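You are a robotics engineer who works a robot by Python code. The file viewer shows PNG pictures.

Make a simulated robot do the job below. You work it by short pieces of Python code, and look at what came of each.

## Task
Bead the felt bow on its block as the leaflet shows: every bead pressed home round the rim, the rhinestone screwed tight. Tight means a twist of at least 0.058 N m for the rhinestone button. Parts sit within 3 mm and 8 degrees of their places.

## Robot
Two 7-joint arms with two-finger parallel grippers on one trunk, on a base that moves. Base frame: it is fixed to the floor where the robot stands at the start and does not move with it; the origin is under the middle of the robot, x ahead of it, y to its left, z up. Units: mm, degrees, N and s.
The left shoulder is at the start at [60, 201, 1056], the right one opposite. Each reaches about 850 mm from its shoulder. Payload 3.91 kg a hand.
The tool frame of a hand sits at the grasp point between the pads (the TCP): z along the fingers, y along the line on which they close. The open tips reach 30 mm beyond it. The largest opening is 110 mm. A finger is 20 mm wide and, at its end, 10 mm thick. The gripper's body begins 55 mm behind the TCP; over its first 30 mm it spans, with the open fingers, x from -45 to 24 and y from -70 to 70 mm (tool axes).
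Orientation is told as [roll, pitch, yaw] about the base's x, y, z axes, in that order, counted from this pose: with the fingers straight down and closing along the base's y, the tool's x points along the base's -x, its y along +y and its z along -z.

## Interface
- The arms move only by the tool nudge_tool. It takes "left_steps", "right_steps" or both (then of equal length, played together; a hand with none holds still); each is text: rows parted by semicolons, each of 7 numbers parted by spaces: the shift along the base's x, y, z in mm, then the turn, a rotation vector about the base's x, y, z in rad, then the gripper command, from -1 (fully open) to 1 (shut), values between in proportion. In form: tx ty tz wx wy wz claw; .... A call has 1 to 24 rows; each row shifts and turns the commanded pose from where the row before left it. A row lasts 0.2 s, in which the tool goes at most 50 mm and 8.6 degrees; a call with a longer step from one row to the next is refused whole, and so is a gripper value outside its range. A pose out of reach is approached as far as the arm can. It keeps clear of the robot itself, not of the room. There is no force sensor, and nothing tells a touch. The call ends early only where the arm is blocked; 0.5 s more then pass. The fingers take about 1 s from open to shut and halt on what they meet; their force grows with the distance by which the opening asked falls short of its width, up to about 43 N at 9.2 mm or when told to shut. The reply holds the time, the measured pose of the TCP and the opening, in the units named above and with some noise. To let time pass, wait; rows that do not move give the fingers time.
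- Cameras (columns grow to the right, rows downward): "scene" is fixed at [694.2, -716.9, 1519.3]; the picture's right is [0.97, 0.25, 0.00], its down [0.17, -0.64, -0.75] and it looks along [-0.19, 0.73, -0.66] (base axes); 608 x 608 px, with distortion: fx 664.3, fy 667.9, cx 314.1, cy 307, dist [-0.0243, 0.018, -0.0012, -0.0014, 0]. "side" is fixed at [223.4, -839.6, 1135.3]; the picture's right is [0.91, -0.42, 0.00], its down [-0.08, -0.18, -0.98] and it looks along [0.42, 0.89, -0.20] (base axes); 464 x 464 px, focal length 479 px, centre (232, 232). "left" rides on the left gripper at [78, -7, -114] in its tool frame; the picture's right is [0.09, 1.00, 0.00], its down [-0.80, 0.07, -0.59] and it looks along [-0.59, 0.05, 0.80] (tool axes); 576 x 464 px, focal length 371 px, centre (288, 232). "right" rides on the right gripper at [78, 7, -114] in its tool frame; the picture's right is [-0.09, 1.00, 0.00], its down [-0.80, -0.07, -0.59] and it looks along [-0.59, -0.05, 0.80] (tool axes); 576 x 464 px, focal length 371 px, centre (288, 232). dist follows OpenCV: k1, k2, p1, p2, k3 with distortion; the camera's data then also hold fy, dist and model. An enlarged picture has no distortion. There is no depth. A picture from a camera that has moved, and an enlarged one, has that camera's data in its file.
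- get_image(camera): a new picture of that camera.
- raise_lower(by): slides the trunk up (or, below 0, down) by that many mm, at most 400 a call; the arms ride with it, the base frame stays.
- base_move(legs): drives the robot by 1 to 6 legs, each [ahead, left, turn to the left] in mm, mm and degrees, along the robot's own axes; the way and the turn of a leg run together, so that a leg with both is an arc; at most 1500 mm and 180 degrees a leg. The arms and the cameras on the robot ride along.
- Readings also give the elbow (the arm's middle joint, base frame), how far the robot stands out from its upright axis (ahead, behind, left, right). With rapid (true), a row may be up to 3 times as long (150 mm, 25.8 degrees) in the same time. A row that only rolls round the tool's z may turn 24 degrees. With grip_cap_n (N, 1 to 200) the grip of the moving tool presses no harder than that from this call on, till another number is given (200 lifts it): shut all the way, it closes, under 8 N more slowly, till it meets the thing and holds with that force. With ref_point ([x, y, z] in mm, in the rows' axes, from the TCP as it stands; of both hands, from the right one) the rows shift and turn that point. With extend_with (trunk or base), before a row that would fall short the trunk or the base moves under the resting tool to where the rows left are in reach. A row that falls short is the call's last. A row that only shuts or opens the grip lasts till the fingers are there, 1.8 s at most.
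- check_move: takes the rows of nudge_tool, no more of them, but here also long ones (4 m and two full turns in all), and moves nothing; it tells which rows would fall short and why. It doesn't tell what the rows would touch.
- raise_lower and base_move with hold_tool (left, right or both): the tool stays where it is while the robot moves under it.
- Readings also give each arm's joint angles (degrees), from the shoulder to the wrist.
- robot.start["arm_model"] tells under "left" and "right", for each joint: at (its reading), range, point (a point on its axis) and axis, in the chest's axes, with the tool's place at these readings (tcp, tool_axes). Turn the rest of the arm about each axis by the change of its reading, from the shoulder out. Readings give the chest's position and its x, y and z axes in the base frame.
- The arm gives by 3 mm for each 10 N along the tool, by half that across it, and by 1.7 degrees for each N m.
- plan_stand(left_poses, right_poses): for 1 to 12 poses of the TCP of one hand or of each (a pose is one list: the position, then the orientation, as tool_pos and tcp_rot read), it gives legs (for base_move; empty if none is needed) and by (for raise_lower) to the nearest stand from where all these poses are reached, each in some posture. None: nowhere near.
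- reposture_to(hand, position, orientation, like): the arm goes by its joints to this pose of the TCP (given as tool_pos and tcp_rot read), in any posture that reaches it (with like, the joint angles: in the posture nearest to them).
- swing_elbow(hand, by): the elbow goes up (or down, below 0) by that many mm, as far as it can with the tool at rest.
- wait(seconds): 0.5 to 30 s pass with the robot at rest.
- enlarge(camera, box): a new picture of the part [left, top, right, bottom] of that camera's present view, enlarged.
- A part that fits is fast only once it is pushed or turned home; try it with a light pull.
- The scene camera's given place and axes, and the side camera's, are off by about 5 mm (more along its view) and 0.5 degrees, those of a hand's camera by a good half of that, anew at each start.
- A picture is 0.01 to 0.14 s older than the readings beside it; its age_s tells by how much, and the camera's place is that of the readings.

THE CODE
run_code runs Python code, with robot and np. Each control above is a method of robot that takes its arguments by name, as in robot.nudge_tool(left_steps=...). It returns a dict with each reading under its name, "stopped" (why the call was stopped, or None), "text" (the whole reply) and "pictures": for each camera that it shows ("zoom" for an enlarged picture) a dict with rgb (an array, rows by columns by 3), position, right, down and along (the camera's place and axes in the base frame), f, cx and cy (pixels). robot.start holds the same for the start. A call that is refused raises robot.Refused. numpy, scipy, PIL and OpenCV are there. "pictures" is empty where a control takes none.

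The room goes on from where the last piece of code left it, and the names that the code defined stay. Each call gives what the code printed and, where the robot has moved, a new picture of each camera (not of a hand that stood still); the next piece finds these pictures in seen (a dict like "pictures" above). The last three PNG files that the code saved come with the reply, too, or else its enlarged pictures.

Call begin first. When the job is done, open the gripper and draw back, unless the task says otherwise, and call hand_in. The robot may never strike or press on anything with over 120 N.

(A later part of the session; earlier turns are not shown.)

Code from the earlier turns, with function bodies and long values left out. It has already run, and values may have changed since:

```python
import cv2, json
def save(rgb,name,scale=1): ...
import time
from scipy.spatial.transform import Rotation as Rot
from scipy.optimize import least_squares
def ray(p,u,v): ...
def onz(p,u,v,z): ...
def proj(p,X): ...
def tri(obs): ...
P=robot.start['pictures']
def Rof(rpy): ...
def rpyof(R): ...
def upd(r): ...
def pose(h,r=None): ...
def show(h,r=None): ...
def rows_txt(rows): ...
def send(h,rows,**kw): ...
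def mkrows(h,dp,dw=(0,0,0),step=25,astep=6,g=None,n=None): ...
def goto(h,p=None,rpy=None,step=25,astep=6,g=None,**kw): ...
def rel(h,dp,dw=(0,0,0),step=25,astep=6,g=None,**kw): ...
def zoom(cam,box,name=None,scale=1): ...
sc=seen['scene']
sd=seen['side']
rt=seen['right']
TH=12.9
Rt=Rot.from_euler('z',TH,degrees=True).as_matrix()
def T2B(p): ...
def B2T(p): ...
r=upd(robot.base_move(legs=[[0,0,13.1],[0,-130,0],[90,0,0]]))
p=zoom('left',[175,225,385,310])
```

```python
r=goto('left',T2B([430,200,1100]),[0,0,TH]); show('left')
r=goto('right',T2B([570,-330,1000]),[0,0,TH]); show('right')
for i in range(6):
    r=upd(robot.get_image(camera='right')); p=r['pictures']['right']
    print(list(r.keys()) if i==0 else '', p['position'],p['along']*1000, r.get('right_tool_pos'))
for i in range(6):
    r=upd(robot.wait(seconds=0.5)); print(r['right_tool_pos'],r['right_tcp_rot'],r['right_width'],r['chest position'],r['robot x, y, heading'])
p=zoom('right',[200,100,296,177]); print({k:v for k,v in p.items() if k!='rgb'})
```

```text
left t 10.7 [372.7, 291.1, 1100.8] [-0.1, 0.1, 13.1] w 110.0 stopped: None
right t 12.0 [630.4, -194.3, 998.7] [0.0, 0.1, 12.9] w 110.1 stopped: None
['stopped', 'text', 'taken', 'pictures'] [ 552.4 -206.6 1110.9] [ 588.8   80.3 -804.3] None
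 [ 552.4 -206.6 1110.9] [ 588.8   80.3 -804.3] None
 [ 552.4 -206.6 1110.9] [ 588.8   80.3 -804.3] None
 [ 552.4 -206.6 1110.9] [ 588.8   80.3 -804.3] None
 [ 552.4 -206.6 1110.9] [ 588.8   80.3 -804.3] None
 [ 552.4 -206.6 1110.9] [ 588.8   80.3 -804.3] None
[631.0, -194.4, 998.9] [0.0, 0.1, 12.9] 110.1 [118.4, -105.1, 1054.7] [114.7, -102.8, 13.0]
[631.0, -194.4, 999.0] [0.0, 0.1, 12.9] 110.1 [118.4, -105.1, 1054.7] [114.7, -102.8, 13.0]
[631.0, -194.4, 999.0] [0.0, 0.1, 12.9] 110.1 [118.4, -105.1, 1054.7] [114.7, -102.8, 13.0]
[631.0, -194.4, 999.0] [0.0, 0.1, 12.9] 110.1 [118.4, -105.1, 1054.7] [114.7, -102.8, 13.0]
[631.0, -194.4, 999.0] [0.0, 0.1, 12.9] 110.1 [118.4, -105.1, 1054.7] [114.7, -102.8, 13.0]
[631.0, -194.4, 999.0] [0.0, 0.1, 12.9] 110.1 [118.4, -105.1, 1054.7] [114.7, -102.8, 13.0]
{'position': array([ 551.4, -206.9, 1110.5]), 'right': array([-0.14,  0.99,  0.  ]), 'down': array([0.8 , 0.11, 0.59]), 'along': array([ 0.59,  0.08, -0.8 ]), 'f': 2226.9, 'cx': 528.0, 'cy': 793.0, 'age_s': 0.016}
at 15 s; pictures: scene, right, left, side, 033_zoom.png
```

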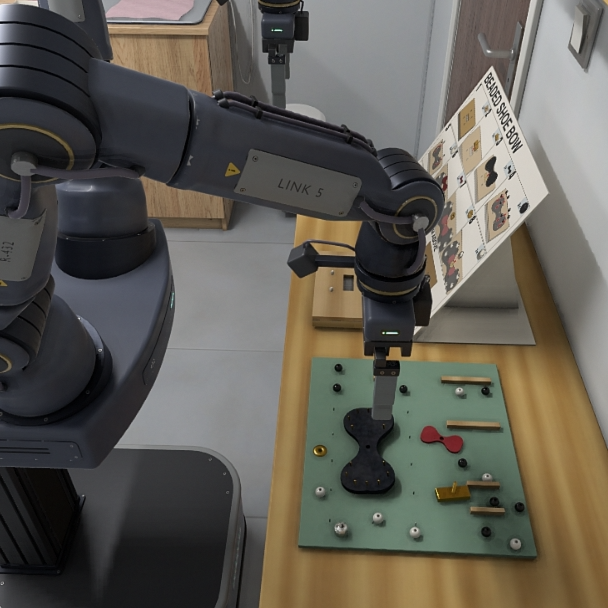

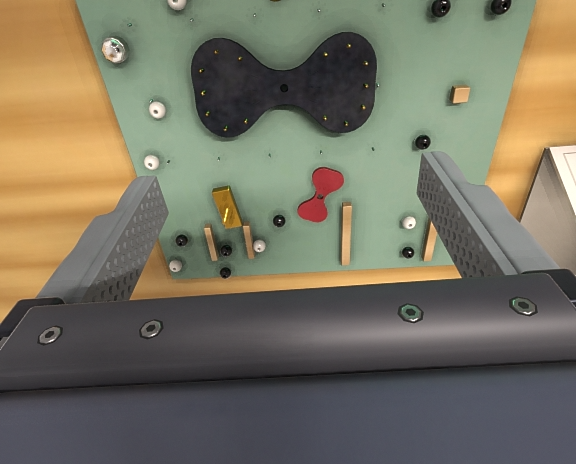

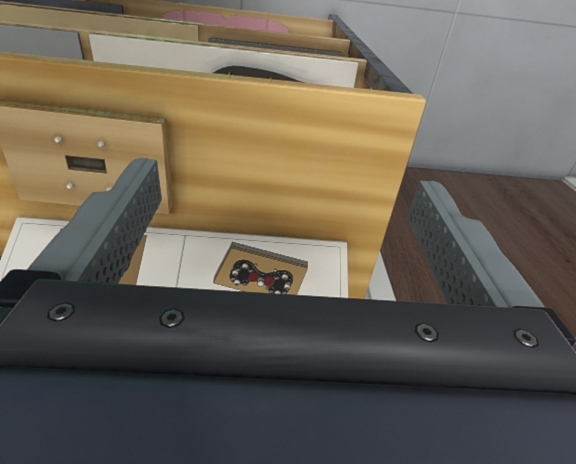

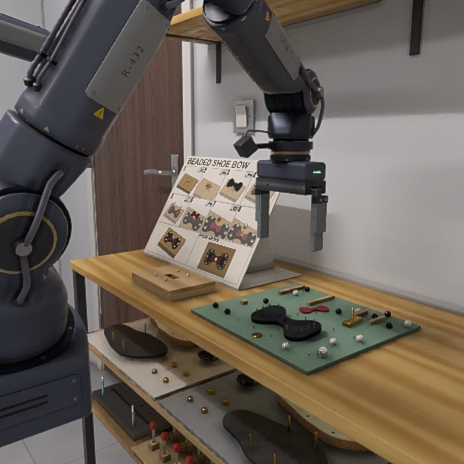

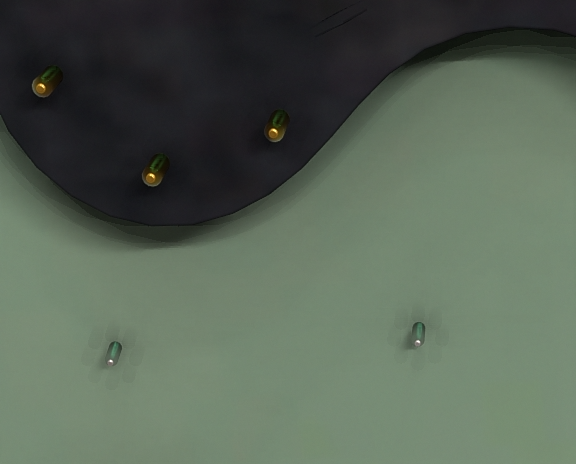

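```python
from scipy import ndimage as ndi
import pickle
F0=371.15
def cam_of(p): return np.array(p['position'],float),np.stack([p['right'],p['down'],p['along']],1)
def orth(R):
    u,s,vt=np.linalg.svd(R); return u@vt
def zoom_at(cam,u,v,w=96,name=None,scale=1):
    W,H=(576,464) if cam in('left','right') else ((608,608) if cam=='scene' else (464,464))
    h=w*H/W
    l=int(np.clip(round(u-w/2),0,W-w)); t=int(np.clip(round(v-h/2),0,H-np.ceil(h)))
    return zoom(cam,[l,t,l+w,t+int(h)],name,scale)
def nrm(p,uv):   # zoom pixel (index coords) -> normalised camera coords
    uv=np.asarray(uv,float); return np.stack([(uv[...,0]+.5-p['cx'])/p['f'],(uv[...,1]+.5-p['cy'])/p['f']],-1)
def pix(p,n):
    n=np.asarray(n,float); return np.stack([n[...,0]*p['f']+p['cx']-.5,n[...,1]*p['f']+p['cy']-.5],-1)
def unit(n):
    n=np.asarray(n,float); d=np.concatenate([n,np.ones(n.shape[:-1]+(1,))],-1); return d/np.linalg.norm(d,axis=-1,keepdims=True)
def samp(img,uv): return ndi.map_coordinates(img,[uv[...,1],uv[...,0]],order=1,mode='nearest')
def cone_pts(d,ang,th):
    a=np.cross(d,[0,1,0]);a/=np.linalg.norm(a);a=-a;b=np.cross(d,a)
    ang=np.asarray(ang)[...,None]
    q=np.cos(ang)*d+np.sin(ang)*(np.cos(th)[...,None]*a+np.sin(th)[...,None]*b)
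    return q[...,:2]/q[...,2:]
def fit_cone(E,tol):
    D=unit(E); best=None; rng=np.random.default_rng(0)
    for _ in range(300):
        i=rng.choice(len(D),3,replace=False)
        try: w=np.linalg.solve(D[i],np.ones(3))
        except: continue
        n=np.linalg.norm(w)
        if n<=1: continue
        res=np.arccos(np.clip(D@w/n,-1,1))-np.arccos(1/n); m=np.abs(res)<tol
        if best is None or m.sum()>best.sum(): best=m
    for _ in range(3):
        w=np.linalg.lstsq(D[best],np.ones(best.sum()),rcond=None)[0]; n=np.linalg.norm(w)
        res=np.arccos(np.clip(D@w/n,-1,1))-np.arccos(1/n); best=np.abs(res)<tol
    return w/n,np.arccos(1/n),best
def greenness(rgb):
    a=rgb.astype(float); return (a[...,1]-(a[...,0]+a[...,2])/2)/(a.sum(-1)/3+25)
def find_bead(p,n0,ang,col):
    rgb=p['rgb'].astype(float); g=ndi.gaussian_filter(greenness(rgb),1.0); L=ndi.gaussian_filter(rgb.mean(-1),0.8)
    rp=ang*p['f']; c0=pix(p,n0)
    m=((g<0.05)&(L>90)) if col=='w' else (L<42)
    m=ndi.binary_fill_holes(ndi.binary_closing(m,iterations=3))
    k=int(rp*1.35); yy,xx=np.mgrid[-k:k+1,-k:k+1]; rr=np.hypot(xx,yy)
    K=(rr<rp*.9)/(rr<rp*.9).sum()-((rr>rp*1.1)&(rr<rp*1.35))/((rr>rp*1.1)&(rr<rp*1.35)).sum()
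    s=cv2.filter2D(m.astype(np.float32),-1,K.astype(np.float32))
    Y,X=np.mgrid[:s.shape[0],:s.shape[1]]; s[np.hypot(X-c0[0],Y-c0[1])>rp*1.5]=-1
    iy,ix=np.unravel_index(s.argmax(),s.shape)
    if s.max()<.5: return None
    d=unit(nrm(p,[ix,iy])); a=ang; th=np.linspace(0,2*np.pi,120,endpoint=False)
    for it,w in enumerate((.3,.12)):
        rs=a*np.linspace(1-w,1+w,81); N=cone_pts(d,rs[None,:]+0*th[:,None],th[:,None]+0*rs[None,:]); uv=pix(p,N)
        pr=samp(g if col=='w' else L,uv); gr=np.gradient(ndi.gaussian_filter1d(pr,1.5,axis=1),axis=1)
        j=gr.argmax(1); E=N[np.arange(len(th)),j]
        d,a,inl=fit_cone(E,1.0/p['f'])
    return dict(n=d[:2]/d[2],ang=a,frac=inl.mean(),E=pix(p,E),inl=inl)
def crop_dbg(p,res,k=80):
    im=p['rgb'].astype(np.uint8).copy()
    for e,i in zip(res['E'],res['inl']): cv2.circle(im,(int(round(e[0])),int(round(e[1]))),0,(255,0,0) if i else (0,0,255),-1)
    c=pix(p,res['n']); return cv2.getRectSubPix(im,(2*k,2*k),(float(c[0]),float(c[1])))
def sheet(ims,name,nc=6,scale=1):
    h=max(i.shape[0] for i in ims);w=max(i.shape[1] for i in ims);nr=-(-len(ims)//nc)
    out=np.zeros((nr*h,min(nc,len(ims))*w,3),np.uint8)
    for k,i in enumerate(ims): out[k//nc*h:k//nc*h+i.shape[0],k%nc*w:k%nc*w+i.shape[1]]=i
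    save(out,name,scale)
# first guesses from the earlier overview picture
g0={'k1':(453,17),'k2':(400,33),'k3':(414,144),'k4':(427,240),'k5':(304,234),'k6':(265,267),'k7':(268,286),'k8':(226,265),
    'w1':(183,80),'w2':(185,166),'w3':(189,207),'w4':(225,288),'w5':(292,258),'w6':(421,214)}
BP={k:onz(rt,*uv,829) for k,uv in g0.items()}
for k in BP: print(k,B2T(BP[k]))
cur=robot.get_image(camera='right')['pictures']['right']
t0=time.time(); ims=[]
for k,X in BP.items():
    uv=proj(cur,X)
    if not(10<uv[0]<566 and 10<uv[1]<275): continue
    p=zoom_at('right',*uv); C,R=cam_of(p); Xc=R.T@(X-C)
    res=find_bead(p,Xc[:2]/Xc[2],6.5/np.linalg.norm(Xc),k[0])
    if res: print(k,res['frac'],np.sin(res['ang'])*np.linalg.norm(Xc)); ims.append(crop_dbg(p,res))
print(time.time()-t0); sheet(ims,'a.png')
```

```text
k1 [ 527.53 -189.19  829.  ]
k2 [ 525.98 -227.58  829.  ]
k3 [ 618.35 -228.02  829.  ]
k4 [ 731.93 -227.66  829.  ]
k5 [ 683.7 -349.6  829. ]
k6 [ 714.4  -404.43  829.  ]
k7 [ 743.38 -411.34  829.  ]
k8 [ 698.04 -444.84  829.  ]
w1 [ 505.76 -397.86  829.  ]
w2 [ 574.45 -431.69  829.  ]
w3 [ 616.   -448.81  829.  ]
w4 [ 730.74 -460.49  829.  ]
w5 [ 711.21 -371.59  829.  ]
w6 [ 696.26 -230.15  829.  ]
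k3 0.8333333333333334 5.8325609043972895
k4 0.925 5.821032713854139
k5 0.9666666666666667 5.834352404929517
k6 0.95 5.761316663035274
k7 1.0 5.798853569925908
k8 0.9833333333333333 5.791522673128591
w2 1.0 6.023197446256948
w3 1.0 6.0127112690099445
w4 1.0 6.065410288926421
w5 0.9166666666666666 6.018158516337286
w6 0.9916666666666667 6.01957019366536
7.4135870933532715
at 15 s; pictures: a.png
```

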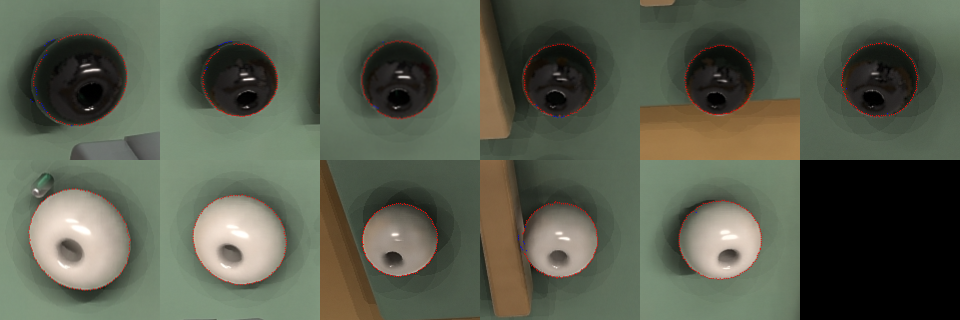

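```python
OCC={'right':[np.array([(0,300),(40,290),(85,215),(130,168),(165,168),(176,210),(135,298),(440,278),(410,195),(415,144),(450,144),(500,180),(540,260),(576,262),(576,464),(0,464)],np.int32)],
     'left':[np.array([(0,262),(36,262),(80,188),(125,150),(165,150),(170,200),(135,280),(450,298),(400,215),(412,172),(445,172),(495,215),(540,300),(576,305),(576,464),(0,464)],np.int32)]}
def visible(cam,uv,m=12):
    if not(m<uv[0]<576-m and m<uv[1]<464): return False
    return cv2.pointPolygonTest(OCC[cam][0],(float(uv[0]),float(uv[1])),True)<-m*0.5
VIEWS=[]
def bead_view(h,keys=None):
    r=upd(robot.wait(seconds=0.5)); cur=robot.get_image(camera=h)['pictures'][h]
    V=dict(h=h,tool=pose(h),cam=cam_of(cur),obs={},rgb=cur['rgb'],joints=r[h+'_joint angles']); ims=[]
    for k in (keys or BP):
        X=BP[k]; C,R=V['cam']; Xc=R.T@(X-C)
        if Xc[2]<50: continue
        uv=proj(cur,X)
        if not visible(h,uv,6*F0/Xc[2]+8): continue
        p=zoom_at(h,*uv)
        res=find_bead(p,Xc[:2]/Xc[2],6/np.linalg.norm(Xc),k[0])
        if res and res['frac']>.6: V['obs'][k]=(res['n'],res['ang'],res['frac']); ims.append(crop_dbg(p,res,110))
    return V,ims
allims=[]
for pos,rpy in [((540,-330,980),(0,0,0)),((660,-400,930),(0,0,0)),((660,-270,930),(0,0,0)),((520,-260,930),(0,0,0)),((520,-400,930),(0,0,0))]:
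    r=goto('right',T2B(pos),np.array(rpy)+[0,0,TH]); 
    if r['stopped']: break
    V,ims=bead_view('right'); VIEWS.append(V); allims+=ims; print(pos,list(V['obs']))
sheet(allims,'a.png',8,.6)
```

```text
(540, -330, 980) ['k1', 'k2', 'k5', 'k8', 'w1', 'w2', 'w5', 'w6']
(660, -400, 930) ['k4', 'k5', 'k6', 'k7', 'k8', 'w3', 'w4', 'w5']
(660, -270, 930) ['k3', 'k4', 'w4', 'w6']
(520, -260, 930) ['k1', 'k2', 'k3', 'w1', 'w2']
(520, -400, 930) ['w1', 'w2', 'w3']
at 25 s; pictures: scene, right, side, a.png
```

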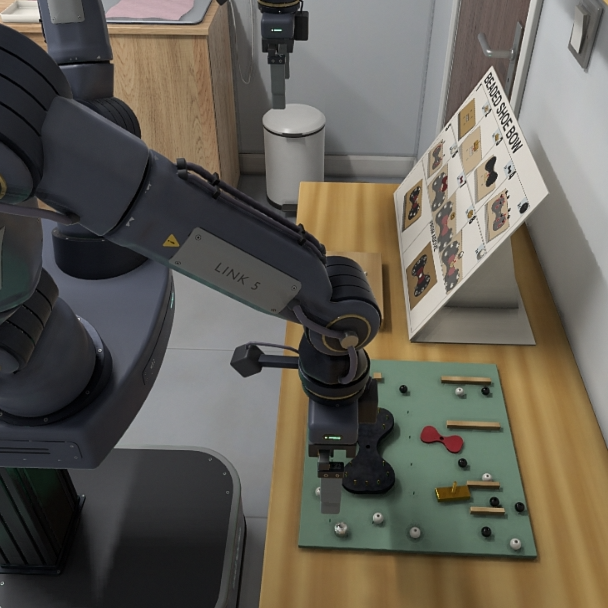

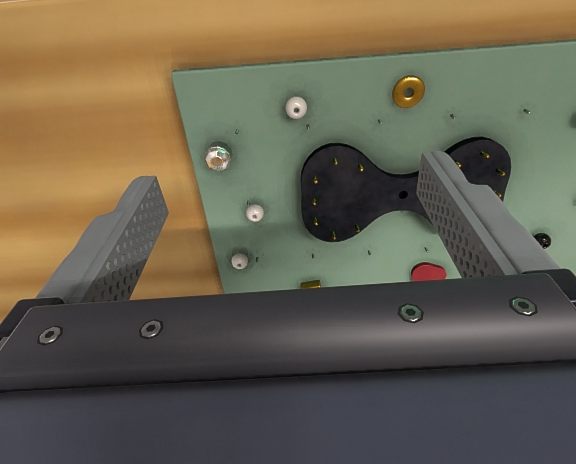

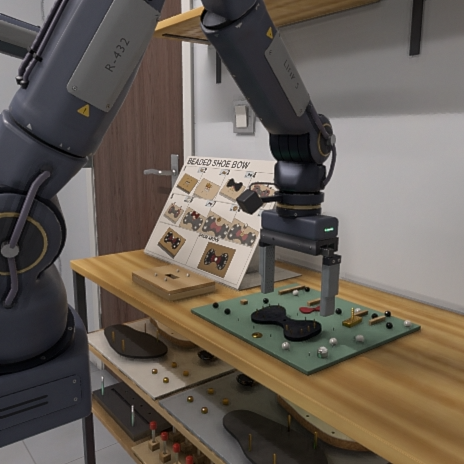

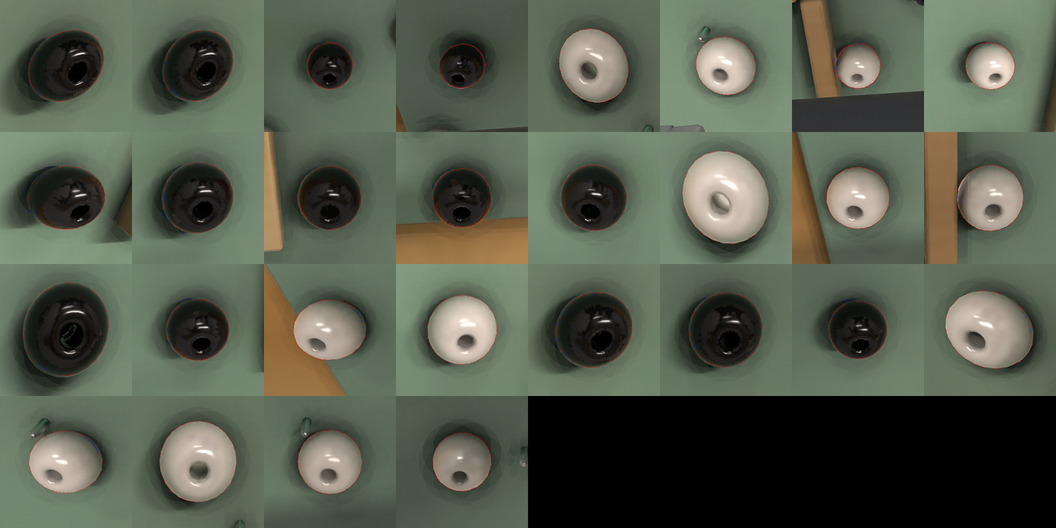

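```python
allims=[]
for pos,rpy in [((600,-380,980),(0,0,45)),((620,-400,970),(0,0,90)),((640,-350,970),(0,0,130)),((600,-330,1000),(0,20,0)),((600,-300,980),(0,0,-45)),((620,-290,970),(0,0,-90)),((540,-330,960),(0,-12,0))]:
    r=goto('right',T2B(pos),np.array(rpy)+[0,0,TH]); show('right')
    if r['stopped']: break
    V,ims=bead_view('right'); VIEWS.append(V); allims+=ims; print(pos,list(V['obs']))
sheet(allims,'a.png',10,.5)
```

```text
right t 27.4 [668.4, -235.8, 980.3] [-0.1, 0.0, 58.0] w 110.1 stopped: None
(600, -380, 980) ['k1', 'k2', 'k3', 'k5', 'k8', 'w3', 'w4', 'w5', 'w6']
right t 30.1 [695.4, -250.1, 969.6] [-0.1, 0.2, 102.8] w 110.1 stopped: None
(620, -400, 970) ['k5', 'k6', 'k7', 'k8', 'w1', 'w2', 'w3', 'w5']
right t 32.4 [701.4, -198.5, 969.6] [0.5, -0.1, 143.0] w 110.1 stopped: None
(640, -350, 970) ['k3', 'k5', 'w2']
right t 37.8 [659.9, -187.7, 1001.3] [0.0, 20.1, 13.2] w 110.1 stopped: None
(600, -330, 1000) ['k2', 'k5', 'k8', 'w1', 'w2', 'w6']
right t 40.4 [650.2, -158.5, 979.1] [-0.1, -0.2, -32.1] w 110.1 stopped: None
(600, -300, 980) ['k3', 'k4', 'k5', 'k6', 'k8', 'w1', 'w3', 'w5', 'w6']
right t 43.0 [669.4, -145.7, 971.4] [0.2, 0.2, -77.3] w 110.1 stopped: None
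(620, -290, 970) ['k5', 'k6', 'k8', 'w2', 'w3']
right t 47.0 [601.3, -200.4, 959.2] [0.1, -11.8, 13.2] w 110.1 stopped: None
(540, -330, 960) ['k2', 'k4', 'k5', 'k6', 'k7', 'k8', 'w2', 'w4', 'w5', 'w6']
at 48 s; pictures: scene, right, side, a.png
```

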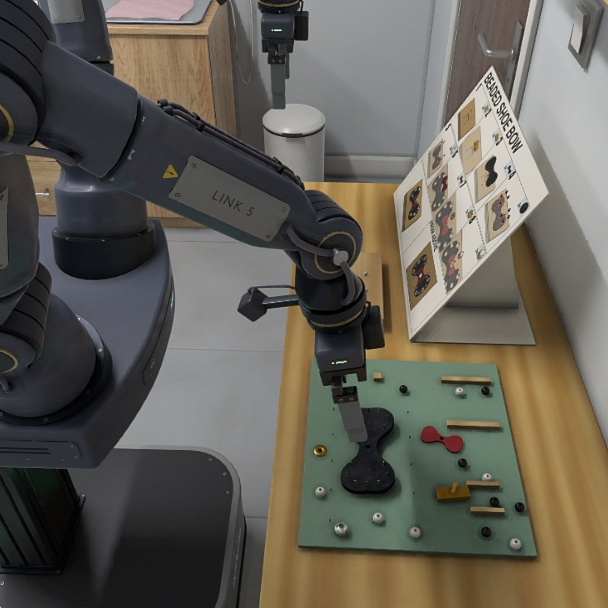

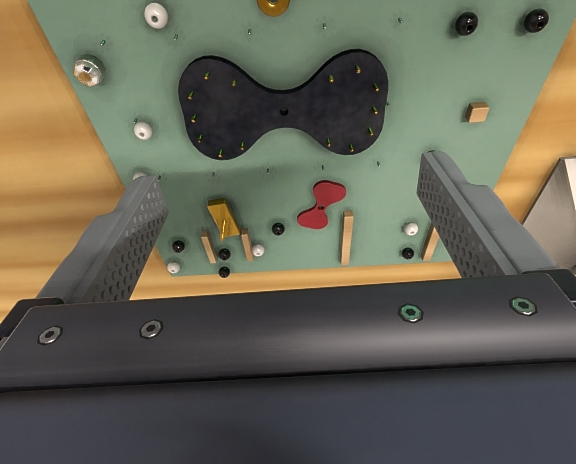

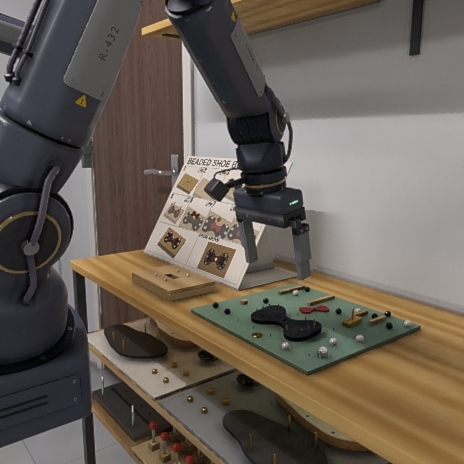

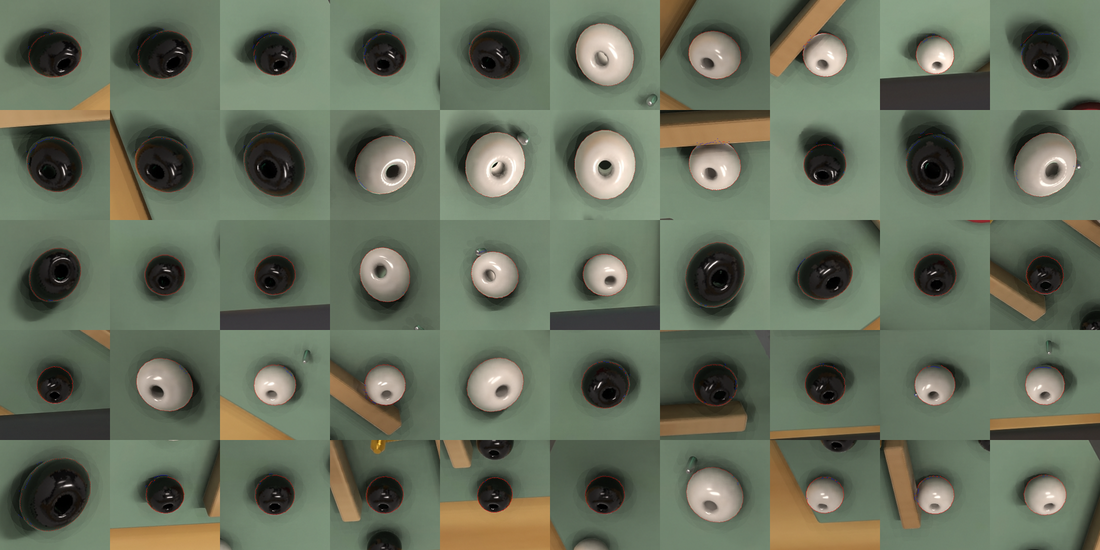

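```python
rv=lambda w: Rot.from_rotvec(w).as_matrix()
lg=lambda R: Rot.from_matrix(R).as_rotvec()
# given camera in the tool frame
rel_c=[];rel_r=[]
for V in VIEWS:
    tp,te=V['tool'];Rw=Rof(te);C,R=V['cam']; rel_c.append(Rw.T@(C-tp)); rel_r.append(Rw.T@orth(R))
rel_c=np.array(rel_c); Rg=orth(np.mean(rel_r,0)); cg=rel_c.mean(0)
print('given mount',cg,rel_c.std(0),np.degrees([lg(r@Rg.T) for r in rel_r]).std(0)); print(Rg)
keys=sorted(BP)
def BA(VIEWS,cg,Rg,fixf=False):
    nv=len(VIEWS)
    def unpack(x): return x[:3],x[3:6],x[6],x[7:7+3*len(keys)].reshape(-1,3),x[7+3*len(keys):].reshape(-1,6)
    def res(x,det=False):
        dc,dr,df,X,D=unpack(x); out=[];a=[];b=[];c=[]
        for V,d in zip(VIEWS,D):
            tp,te=V['tool'];Rw=rv(d[3:]/1000)@Rof(te); t=tp+d[:3]
            C=t+Rw@(cg+dc); R=Rw@rv(dr/1000)@Rg
            out+=list(d[:3]/.5)+list(d[3:]/2.)
            e1=(t+Rw@cg-V['cam'][0]); e2=lg(Rw@Rg@orth(V['cam'][1]).T)*1000
            out+=list(e1/.5)+list(e2/2.); b.append(np.r_[d,e1,e2])
            for k,(n,ang,fr) in V['obs'].items():
                Xc=R.T@(X[keys.index(k)]-C); e=(Xc[:2]/Xc[2]*(1+df/1000)-n)*F0; out+=list(e/.1); a.append(e); c.append((k,np.sin(ang)*np.linalg.norm(Xc)))
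        out.append(df/(.01 if fixf else 10))
        return (np.array(a),np.array(b),c) if det else np.array(out)
    x0=np.r_[np.zeros(7),np.array([BP[k] for k in keys]).ravel(),np.zeros(6*nv)]
    s=least_squares(res,x0,loss='soft_l1'); cov=np.linalg.inv(s.jac.T@s.jac)
    return unpack(s.x),res(s.x,True),np.sqrt(np.diag(cov))
for ff in (False,True):
    (dc,dr,df,X,D),(a,b,c),sd_=BA(VIEWS,cg,Rg,ff)
    print('dc',dc,'dr',dr,'df',df,'sd',sd_[:7]); print('px rms',a.std(0),np.abs(a).max()); print(b.std(0))
    print([round(B2T(x)[2],2) for x in X])
print(b)
for k,x in zip(keys,X): print(k,B2T(x),np.mean([r for kk,r in c if kk==k]).round(2))
```

```text
given mount [  78.7     6.36 -112.4 ] [1.06 0.92 0.46] [0.06 0.09 0.08]
[[-0.09 -0.8  -0.59]
 [ 1.   -0.07 -0.05]
 [ 0.   -0.59  0.8 ]]
dc [1.69 0.88 1.75] dr [-0.88 -5.74  6.99] df -0.0626145360957709 sd [0.47 0.38 1.29 0.83 1.07 2.28 1.39]
px rms [0.02 0.02] 0.08748273072770671
[0.59 0.47 0.32 0.77 0.85 0.89 0.53 0.44 0.42 0.63 0.71 0.99]
[np.float64(831.83), np.float64(831.8), np.float64(831.92), np.float64(831.83), np.float64(831.76), np.float64(831.75), np.float64(831.84), np.float64(831.8), np.float64(831.67), np.float64(831.76), np.float64(831.72), np.float64(831.74), np.float64(831.81), np.float64(831.82)]
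dc [1.7  0.88 1.75] dr [-0.88 -5.74  6.99] df -3.233393475540294e-06 sd [0.44 0.38 1.28 0.83 1.07 2.28 0.01]
px rms [0.02 0.02] 0.08683770586988736
[0.59 0.47 0.32 0.77 0.85 0.9  0.53 0.43 0.42 0.63 0.71 0.99]
[np.float64(831.82), np.float64(831.8), np.float64(831.92), np.float64(831.83), np.float64(831.76), np.float64(831.76), np.float64(831.84), np.float64(831.8), np.float64(831.67), np.float64(831.76), np.float64(831.72), np.float64(831.74), np.float64(831.81), np.float64(831.82)]
[[-0.38  0.32 -0.39  0.62 -0.79  0.64 -0.1  -0.03  0.39  0.57  0.24 -0.  ]
 [-0.33  0.07  0.08 -0.47  0.02 -0.2   0.62 -0.4   0.09 -0.14 -0.46  1.75]
 [ 0.46 -0.54 -0.37  0.49  1.53 -0.46 -0.19  0.6   0.29  0.35 -0.98 -1.44]
 [-1.06 -0.65  0.14 -1.56  0.58 -0.96  1.33 -0.33  0.75 -0.65 -1.11 -0.41]
 [-0.1  -0.01  0.41 -0.34 -0.38 -0.61  0.08 -0.02 -0.03  0.11 -0.21  0.95]
 [ 0.58  0.59 -0.22  0.49 -0.47 -1.71  0.79  0.25 -0.79 -0.08 -0.19  0.47]
 [-0.34 -0.95 -0.05  1.3  -0.37  0.25  0.07  0.08 -0.38 -0.89 -0.48 -0.98]
 [-1.14 -0.26 -0.08  0.47 -0.68  0.64  0.33  0.91 -0.51 -1.41 -0.49 -1.07]
 [-0.1  -0.02 -0.25  0.59  0.61  0.51 -0.26  0.25  0.23  1.05  0.    0.34]
 [ 0.98 -0.84  0.64  0.53  0.25 -0.43 -0.4   1.09  0.33 -0.44 -0.48  1.17]
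 [ 0.14 -0.24 -0.26  1.44 -1.73  1.95  0.28  0.43 -0.02 -0.15  0.69  0.32]
 [-0.08 -0.83  0.39  0.2  -1.25  0.19 -0.61  0.46 -0.29  0.03  1.59 -1.33]]
k1 [ 528.67 -188.94  831.82] 5.81
k2 [ 526.58 -227.09  831.8 ] 5.8
k3 [ 618.92 -227.42  831.92] 5.81
k4 [ 733.24 -227.78  831.83] 5.82
k5 [ 683.86 -348.96  831.76] 5.8
k6 [ 714.08 -403.95  831.76] 5.77
k7 [ 742.84 -410.44  831.84] 5.79
k8 [ 697.62 -443.7   831.8 ] 5.78
w1 [ 506.31 -395.28  831.67] 5.96
w2 [ 574.1  -428.85  831.76] 5.96
w3 [ 615.64 -446.48  831.72] 5.97
w4 [ 728.45 -458.2   831.74] 5.98
w5 [ 711.   -371.16  831.81] 5.98
w6 [ 696.77 -230.71  831.82] 5.97
at 48 s; pictures: none, as the robot has not moved
```

```python
MOUNT={'right':(cg+dc,rv(dr/1000)@Rg)}; GIVEN={'right':(cg.copy(),Rg.copy())}
BP={k:x.copy() for k,x in zip(keys,X)}; BP0=dict(BP)
print(MOUNT)
def grip(h,w,n=1,**kw):
    g=float(np.clip(1-2*w/110,-1,1)); return send(h,[[0,0,0,0,0,0,g]]*n,**kw)
r=goto('right',T2B([560,-560,980]),[0,0,TH]); show('right')
FZ={}
ims=[]
for w in (110,60,20,0):
    r=grip('right',w,2); r=upd(robot.wait(seconds=1)); show('right')
    cur=robot.get_image(camera='right')['pictures']['right']
    c,Rm=MOUNT['right']; zz=[]
    for s in(-1,1):
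        Xc=Rm.T@(np.array([0,s*(w/2+2),28])-c); uv=Xc[:2]/Xc[2]*F0+[288,232]
        p=zoom_at('right',*uv); zz.append(p); ims.append(p['rgb'])
    FZ[w]=(r['right_width'],zz,cur)
sheet(ims[:4],'a.png',2); sheet(ims[4:],'b.png',2)
```

```text
{'right': (array([  80.4 ,    7.24, -110.66]), array([[-0.09, -0.8 , -0.6 ],
       [ 1.  , -0.08, -0.06],
       [-0.  , -0.6 ,  0.8 ]]))}
right t 50.5 [670.0, -421.7, 979.3] [0.2, -0.3, 13.1] w 110.1 stopped: None
right t 52.0 [670.0, -421.6, 979.4] [0.2, -0.3, 13.1] w 110.1 stopped: None
right t 54.6 [670.5, -421.4, 979.3] [0.2, -0.2, 13.1] w 59.7 stopped: None
right t 56.8 [670.5, -421.7, 979.5] [0.3, 0.1, 13.1] w 20.0 stopped: None
right t 58.8 [670.5, -421.7, 979.7] [-0.3, -0.1, 13.1] w 0.0 stopped: None
at 59 s; pictures: scene, right, side, a.png, b.png
```

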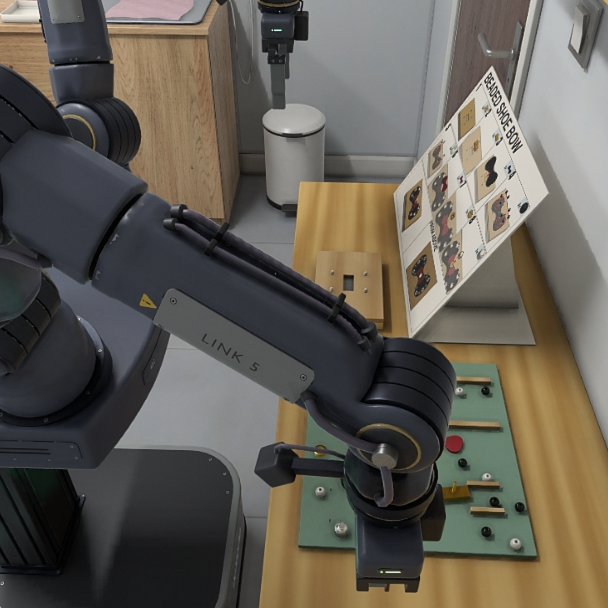

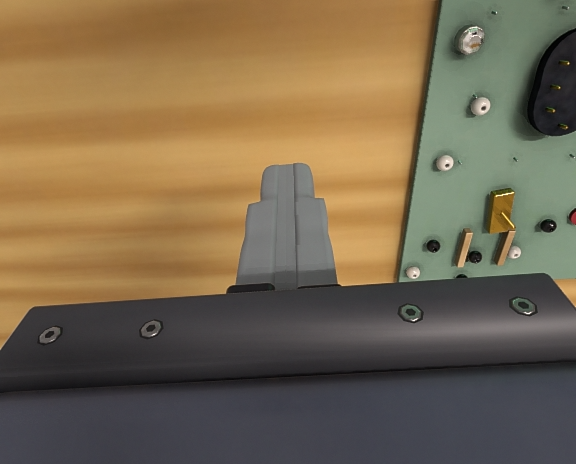

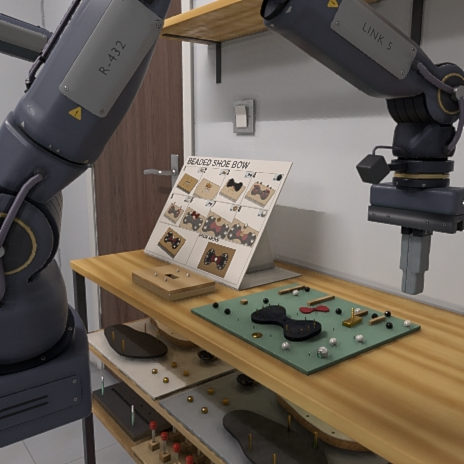

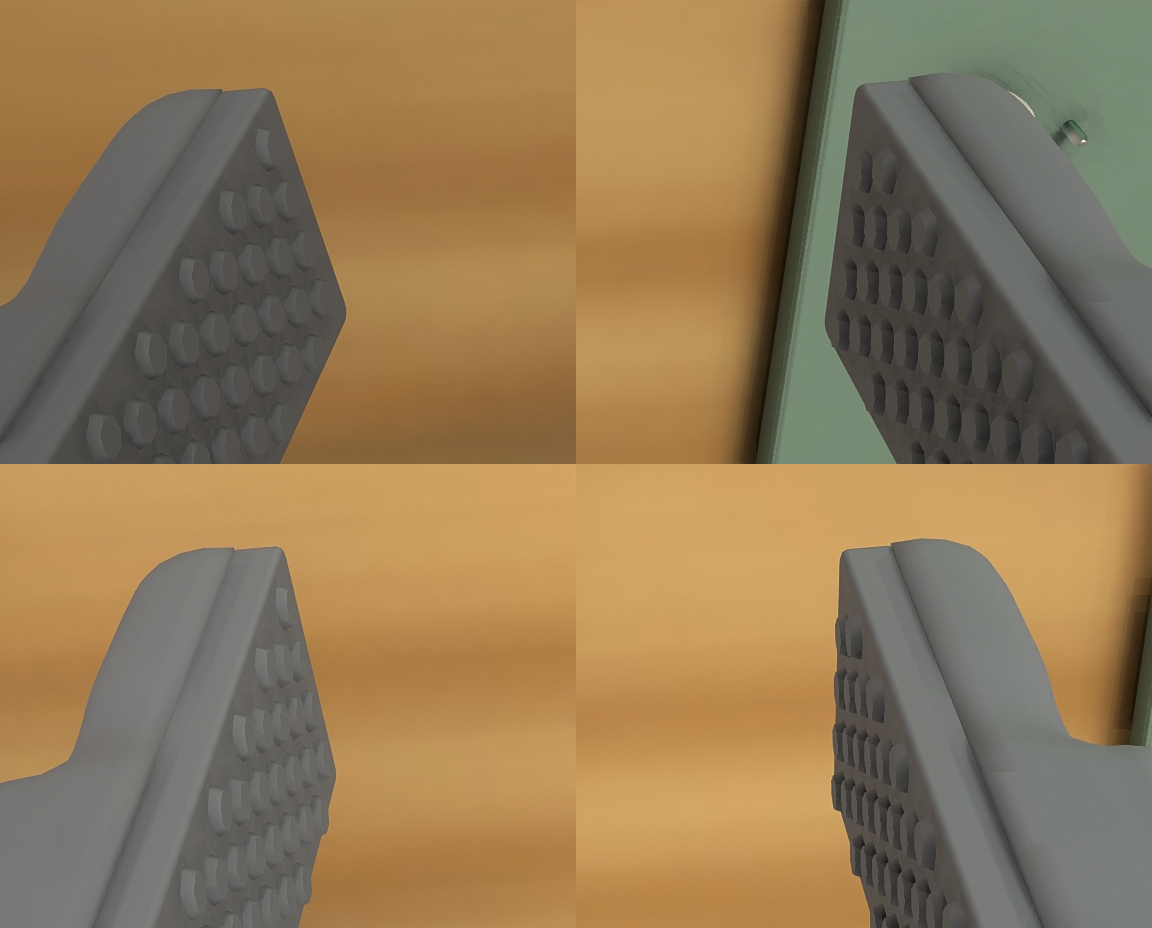

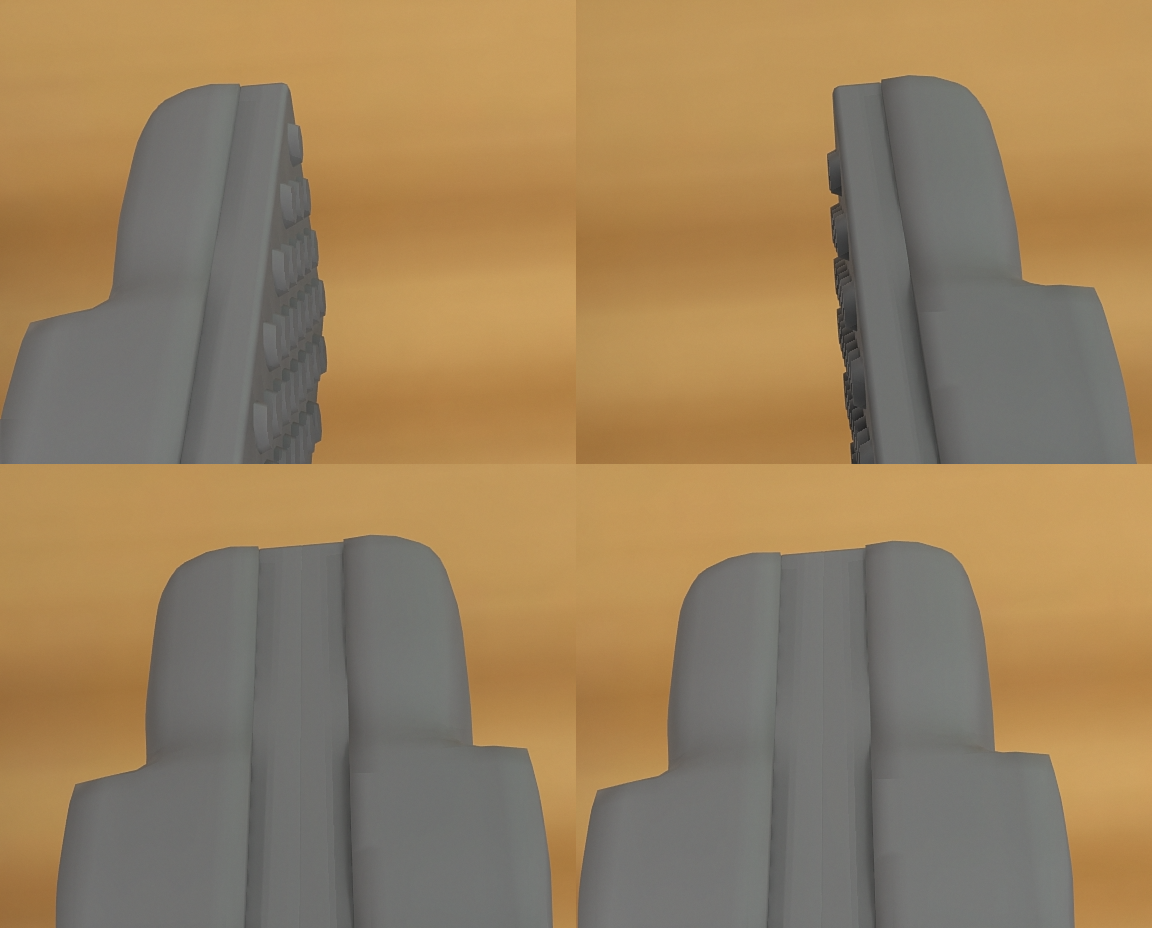

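```python
c,Rm=MOUNT['right']
def tray_(p,uv): return Rm@unit(nrm(p,uv))
def pair(w,uvl,uvr):
    W,(pl,pr),_=FZ[w]; dl=tray_(pl,uvl); dr_=tray_(pr,uvr)
    A=np.stack([dr_,-dl],1); t=np.linalg.lstsq(A,np.array([0,W,0]),rcond=None)[0]
    return c+t[1]*dl, c+t[0]*dr_
print('near110',pair(110,(272,87),(280,85)))
print('far110',pair(110,(348,313),(248,327)))
print('near60',pair(60,(283,82),(265,86)))
print('near20',pair(20,(288,82),(257,87)))
d=tray_(FZ[0][1][0],(302,81)); print(c+d*(30-c[2])/d[2])
for uv in [(147,767-464),(76,784-464),(472,744-464),(527,749-464)]:
    d=tray_(FZ[0][1][0],uv); print(uv,c+d*(10-c[0])/d[0])
```

```text
near110 (array([ 11.45, -54.86,  28.99]), array([11.16, 55.24, 28.84]))
far110 (array([ -7.62, -54.94,  28.85]), array([-7.79, 55.16, 28.74]))
near60 (array([ 12.4 , -29.55,  26.87]), array([12.26, 30.14, 26.8 ]))
near20 (array([14.94, -9.46, 21.67]), array([14.85, 10.54, 21.62]))
[10.8   0.12 30.  ]
(147, 303) [10.   -9.31  3.77]
(76, 320) [ 10.   -13.53   2.5 ]
(472, 280) [10.   10.31  3.36]
(527, 285) [10.   13.52  2.29]
at 59 s; pictures: none, as the robot has not moved
```

```python
shift=np.array([-0.5,-0.05,-0.6])
MOUNT['right']=(MOUNT['right'][0]+shift,MOUNT['right'][1])
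BP={k:v+[0,0,0.6] for k,v in BP0.items()}   # mount raised by 0.6 -> world points too
BP={k:v+T2B([0.25,0,0]) for k,v in BP.items()}
def campose(h,cur):
    """best camera pose from the two noisy readings (tool, camera) and the calibrated mount"""
    tp,te=pose(h); Rw1=Rof(te); C,R=cam_of(cur); cg,Rg=GIVEN[h]
    Rw2=orth(R)@Rg.T; t2=C-Rw2@cg
    Rw=orth(Rw1+Rw2); t=(tp+t2)/2; c,Rm=MOUNT[h]
    return t+Rw@c,Rw@Rm
def tool_from_cam(h,C,R):
    c,Rm=MOUNT[h]; Rw=R@Rm.T; return C-Rw@c,Rw
def setcam(s,C,R):
    s['position']=np.array(C); s['right'],s['down'],s['along']=R[:,0].copy(),R[:,1].copy(),R[:,2].copy()
def shot(h,k=4,rows=3,cols=None,settle=0.5):
    if settle: upd(robot.wait(seconds=settle))
    w,hh=576//k,464//k; big=np.zeros((464*rows,576*k,3),np.uint8)
    for j in range(rows):
        for i in (cols or range(k)):
            p=zoom(h,[i*w,j*hh,(i+1)*w,(j+1)*hh]); big[j*464:(j+1)*464,i*576:(i+1)*576]=p['rgb']
    s=dict(rgb=big,f=F0*k,cx=288*k,cy=232*k,h=h,k=k,tool=pose(h),raw=cam_of(p)); setcam(s,*campose(h,p)); s['prior']=cam_of(s)
    return s
def P2(s,X): return proj(s,X)-.5
def RAY(s,uv): return ray(s,uv[0]+.5,uv[1]+.5)
def ONZ(s,uv,z): return onz(s,uv[0]+.5,uv[1]+.5,z)
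def TRI(obs): return tri([(s,uv[0]+.5,uv[1]+.5) for s,uv in obs])
def pnp(s,pts,ns,sig=0.05,sp=.4,sr=1.):
    C0,R0_=s['prior']; pts=np.array(pts); ns=np.array(ns)
    def res(x):
        R=rv(x[3:]/1000)@R0_; Xc=(pts-C0-x[:3])@R
        return np.r_[((Xc[:,:2]/Xc[:,2:]-ns)*F0/sig).ravel(),x[:3]/sp,x[3:]/sr]
    o=least_squares(res,np.zeros(6),loss='soft_l1'); x=o.x
    setcam(s,C0+x[:3],rv(x[3:]/1000)@R0_); return x,o.fun[:-6].reshape(-1,2)*sig
def sub(s,uv,k):
    l,t=int(max(0,uv[0]-k)),int(max(0,uv[1]-k)); q=dict(s); q['rgb']=s['rgb'][t:int(uv[1]+k),l:int(uv[0]+k)]; q['cx']=s['cx']-l; q['cy']=s['cy']-t; return q
def bead_pnp(s,keys=None,vb=True):
    pts=[];ns=[];used=[];C,R=cam_of(s)
    for k in (keys or BP):
        Xc=R.T@(BP[k]-C)
        if Xc[2]<50: continue
        n=Xc[:2]/Xc[2]
        if not visible(s['h'],n*F0+[288,232],6*F0/Xc[2]+6): continue
        res=find_bead(sub(s,pix(s,n),3.2*6*s['f']/Xc[2]),n,6/np.linalg.norm(Xc),k[0])
        if res and res['frac']>.7: pts.append(BP[k]);ns.append(res['n']);used.append(k)
    if pts:
        x,e=pnp(s,pts,ns)
        if vb: print('pnp',used,x,'err',np.abs(e).max().round(3))
def ortho(s,cen,half,z,ppm=10):
    """top view in table axes; up = +u (away from robot), left = +v"""
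    hu,hv=(half,half) if np.isscalar(half) else half
    u=cen[0]+hu-(np.arange(int(2*hu*ppm))+.5)/ppm; v=cen[1]+hv-(np.arange(int(2*hv*ppm))+.5)/ppm
    U,Vv=np.meshgrid(u,v,indexing='ij'); Xw=np.stack([U,Vv,np.full_like(U,z)],-1)@Rt.T
    uv=P2(s,Xw.reshape(-1,3)).reshape(U.shape+(2,)).astype(np.float32)
    return cv2.remap(s['rgb'],uv[...,0],uv[...,1],cv2.INTER_CUBIC),u,v
grip('right',110)
SH={}
for nm,pos,yaw in [('a',(680,-390,930),0),('b',(670,-400,930),80),('c',(690,-330,930),-70)]:
    r=goto('right',T2B(pos),[0,0,TH+yaw]); show('right')
    if r['stopped']: break
    SH[nm]=shot('right'); bead_pnp(SH[nm]); save(SH[nm]['rgb'],nm+'.png',.5)
```

```text
right t 63.0 [749.6, -226.8, 930.3] [0.2, 0.1, 12.6] w 109.8 stopped: None
pnp ['k5', 'k6', 'k7', 'k8', 'w4', 'w5', 'w6'] [-0.21 -0.47 -0.07  0.29  0.01 -0.07] err 0.093
right t 66.7 [741.5, -241.5, 930.1] [0.2, 0.1, 93.0] w 109.8 stopped: None
pnp ['k5', 'k6', 'k7', 'k8', 'w2', 'w4', 'w5'] [ 0.55  0.15  0.74  0.64 -0.51 -0.57] err 0.106
right t 73.0 [746.9, -167.4, 931.3] [-0.3, 0.0, -57.0] w 109.8 stopped: None
pnp ['k5', 'k6', 'k7', 'k8', 'w5'] [-0.18  1.15 -0.19  0.13  0.12 -0.1 ] err 0.107
at 74 s; pictures: scene, right, side, a.png, b.png, c.png
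```

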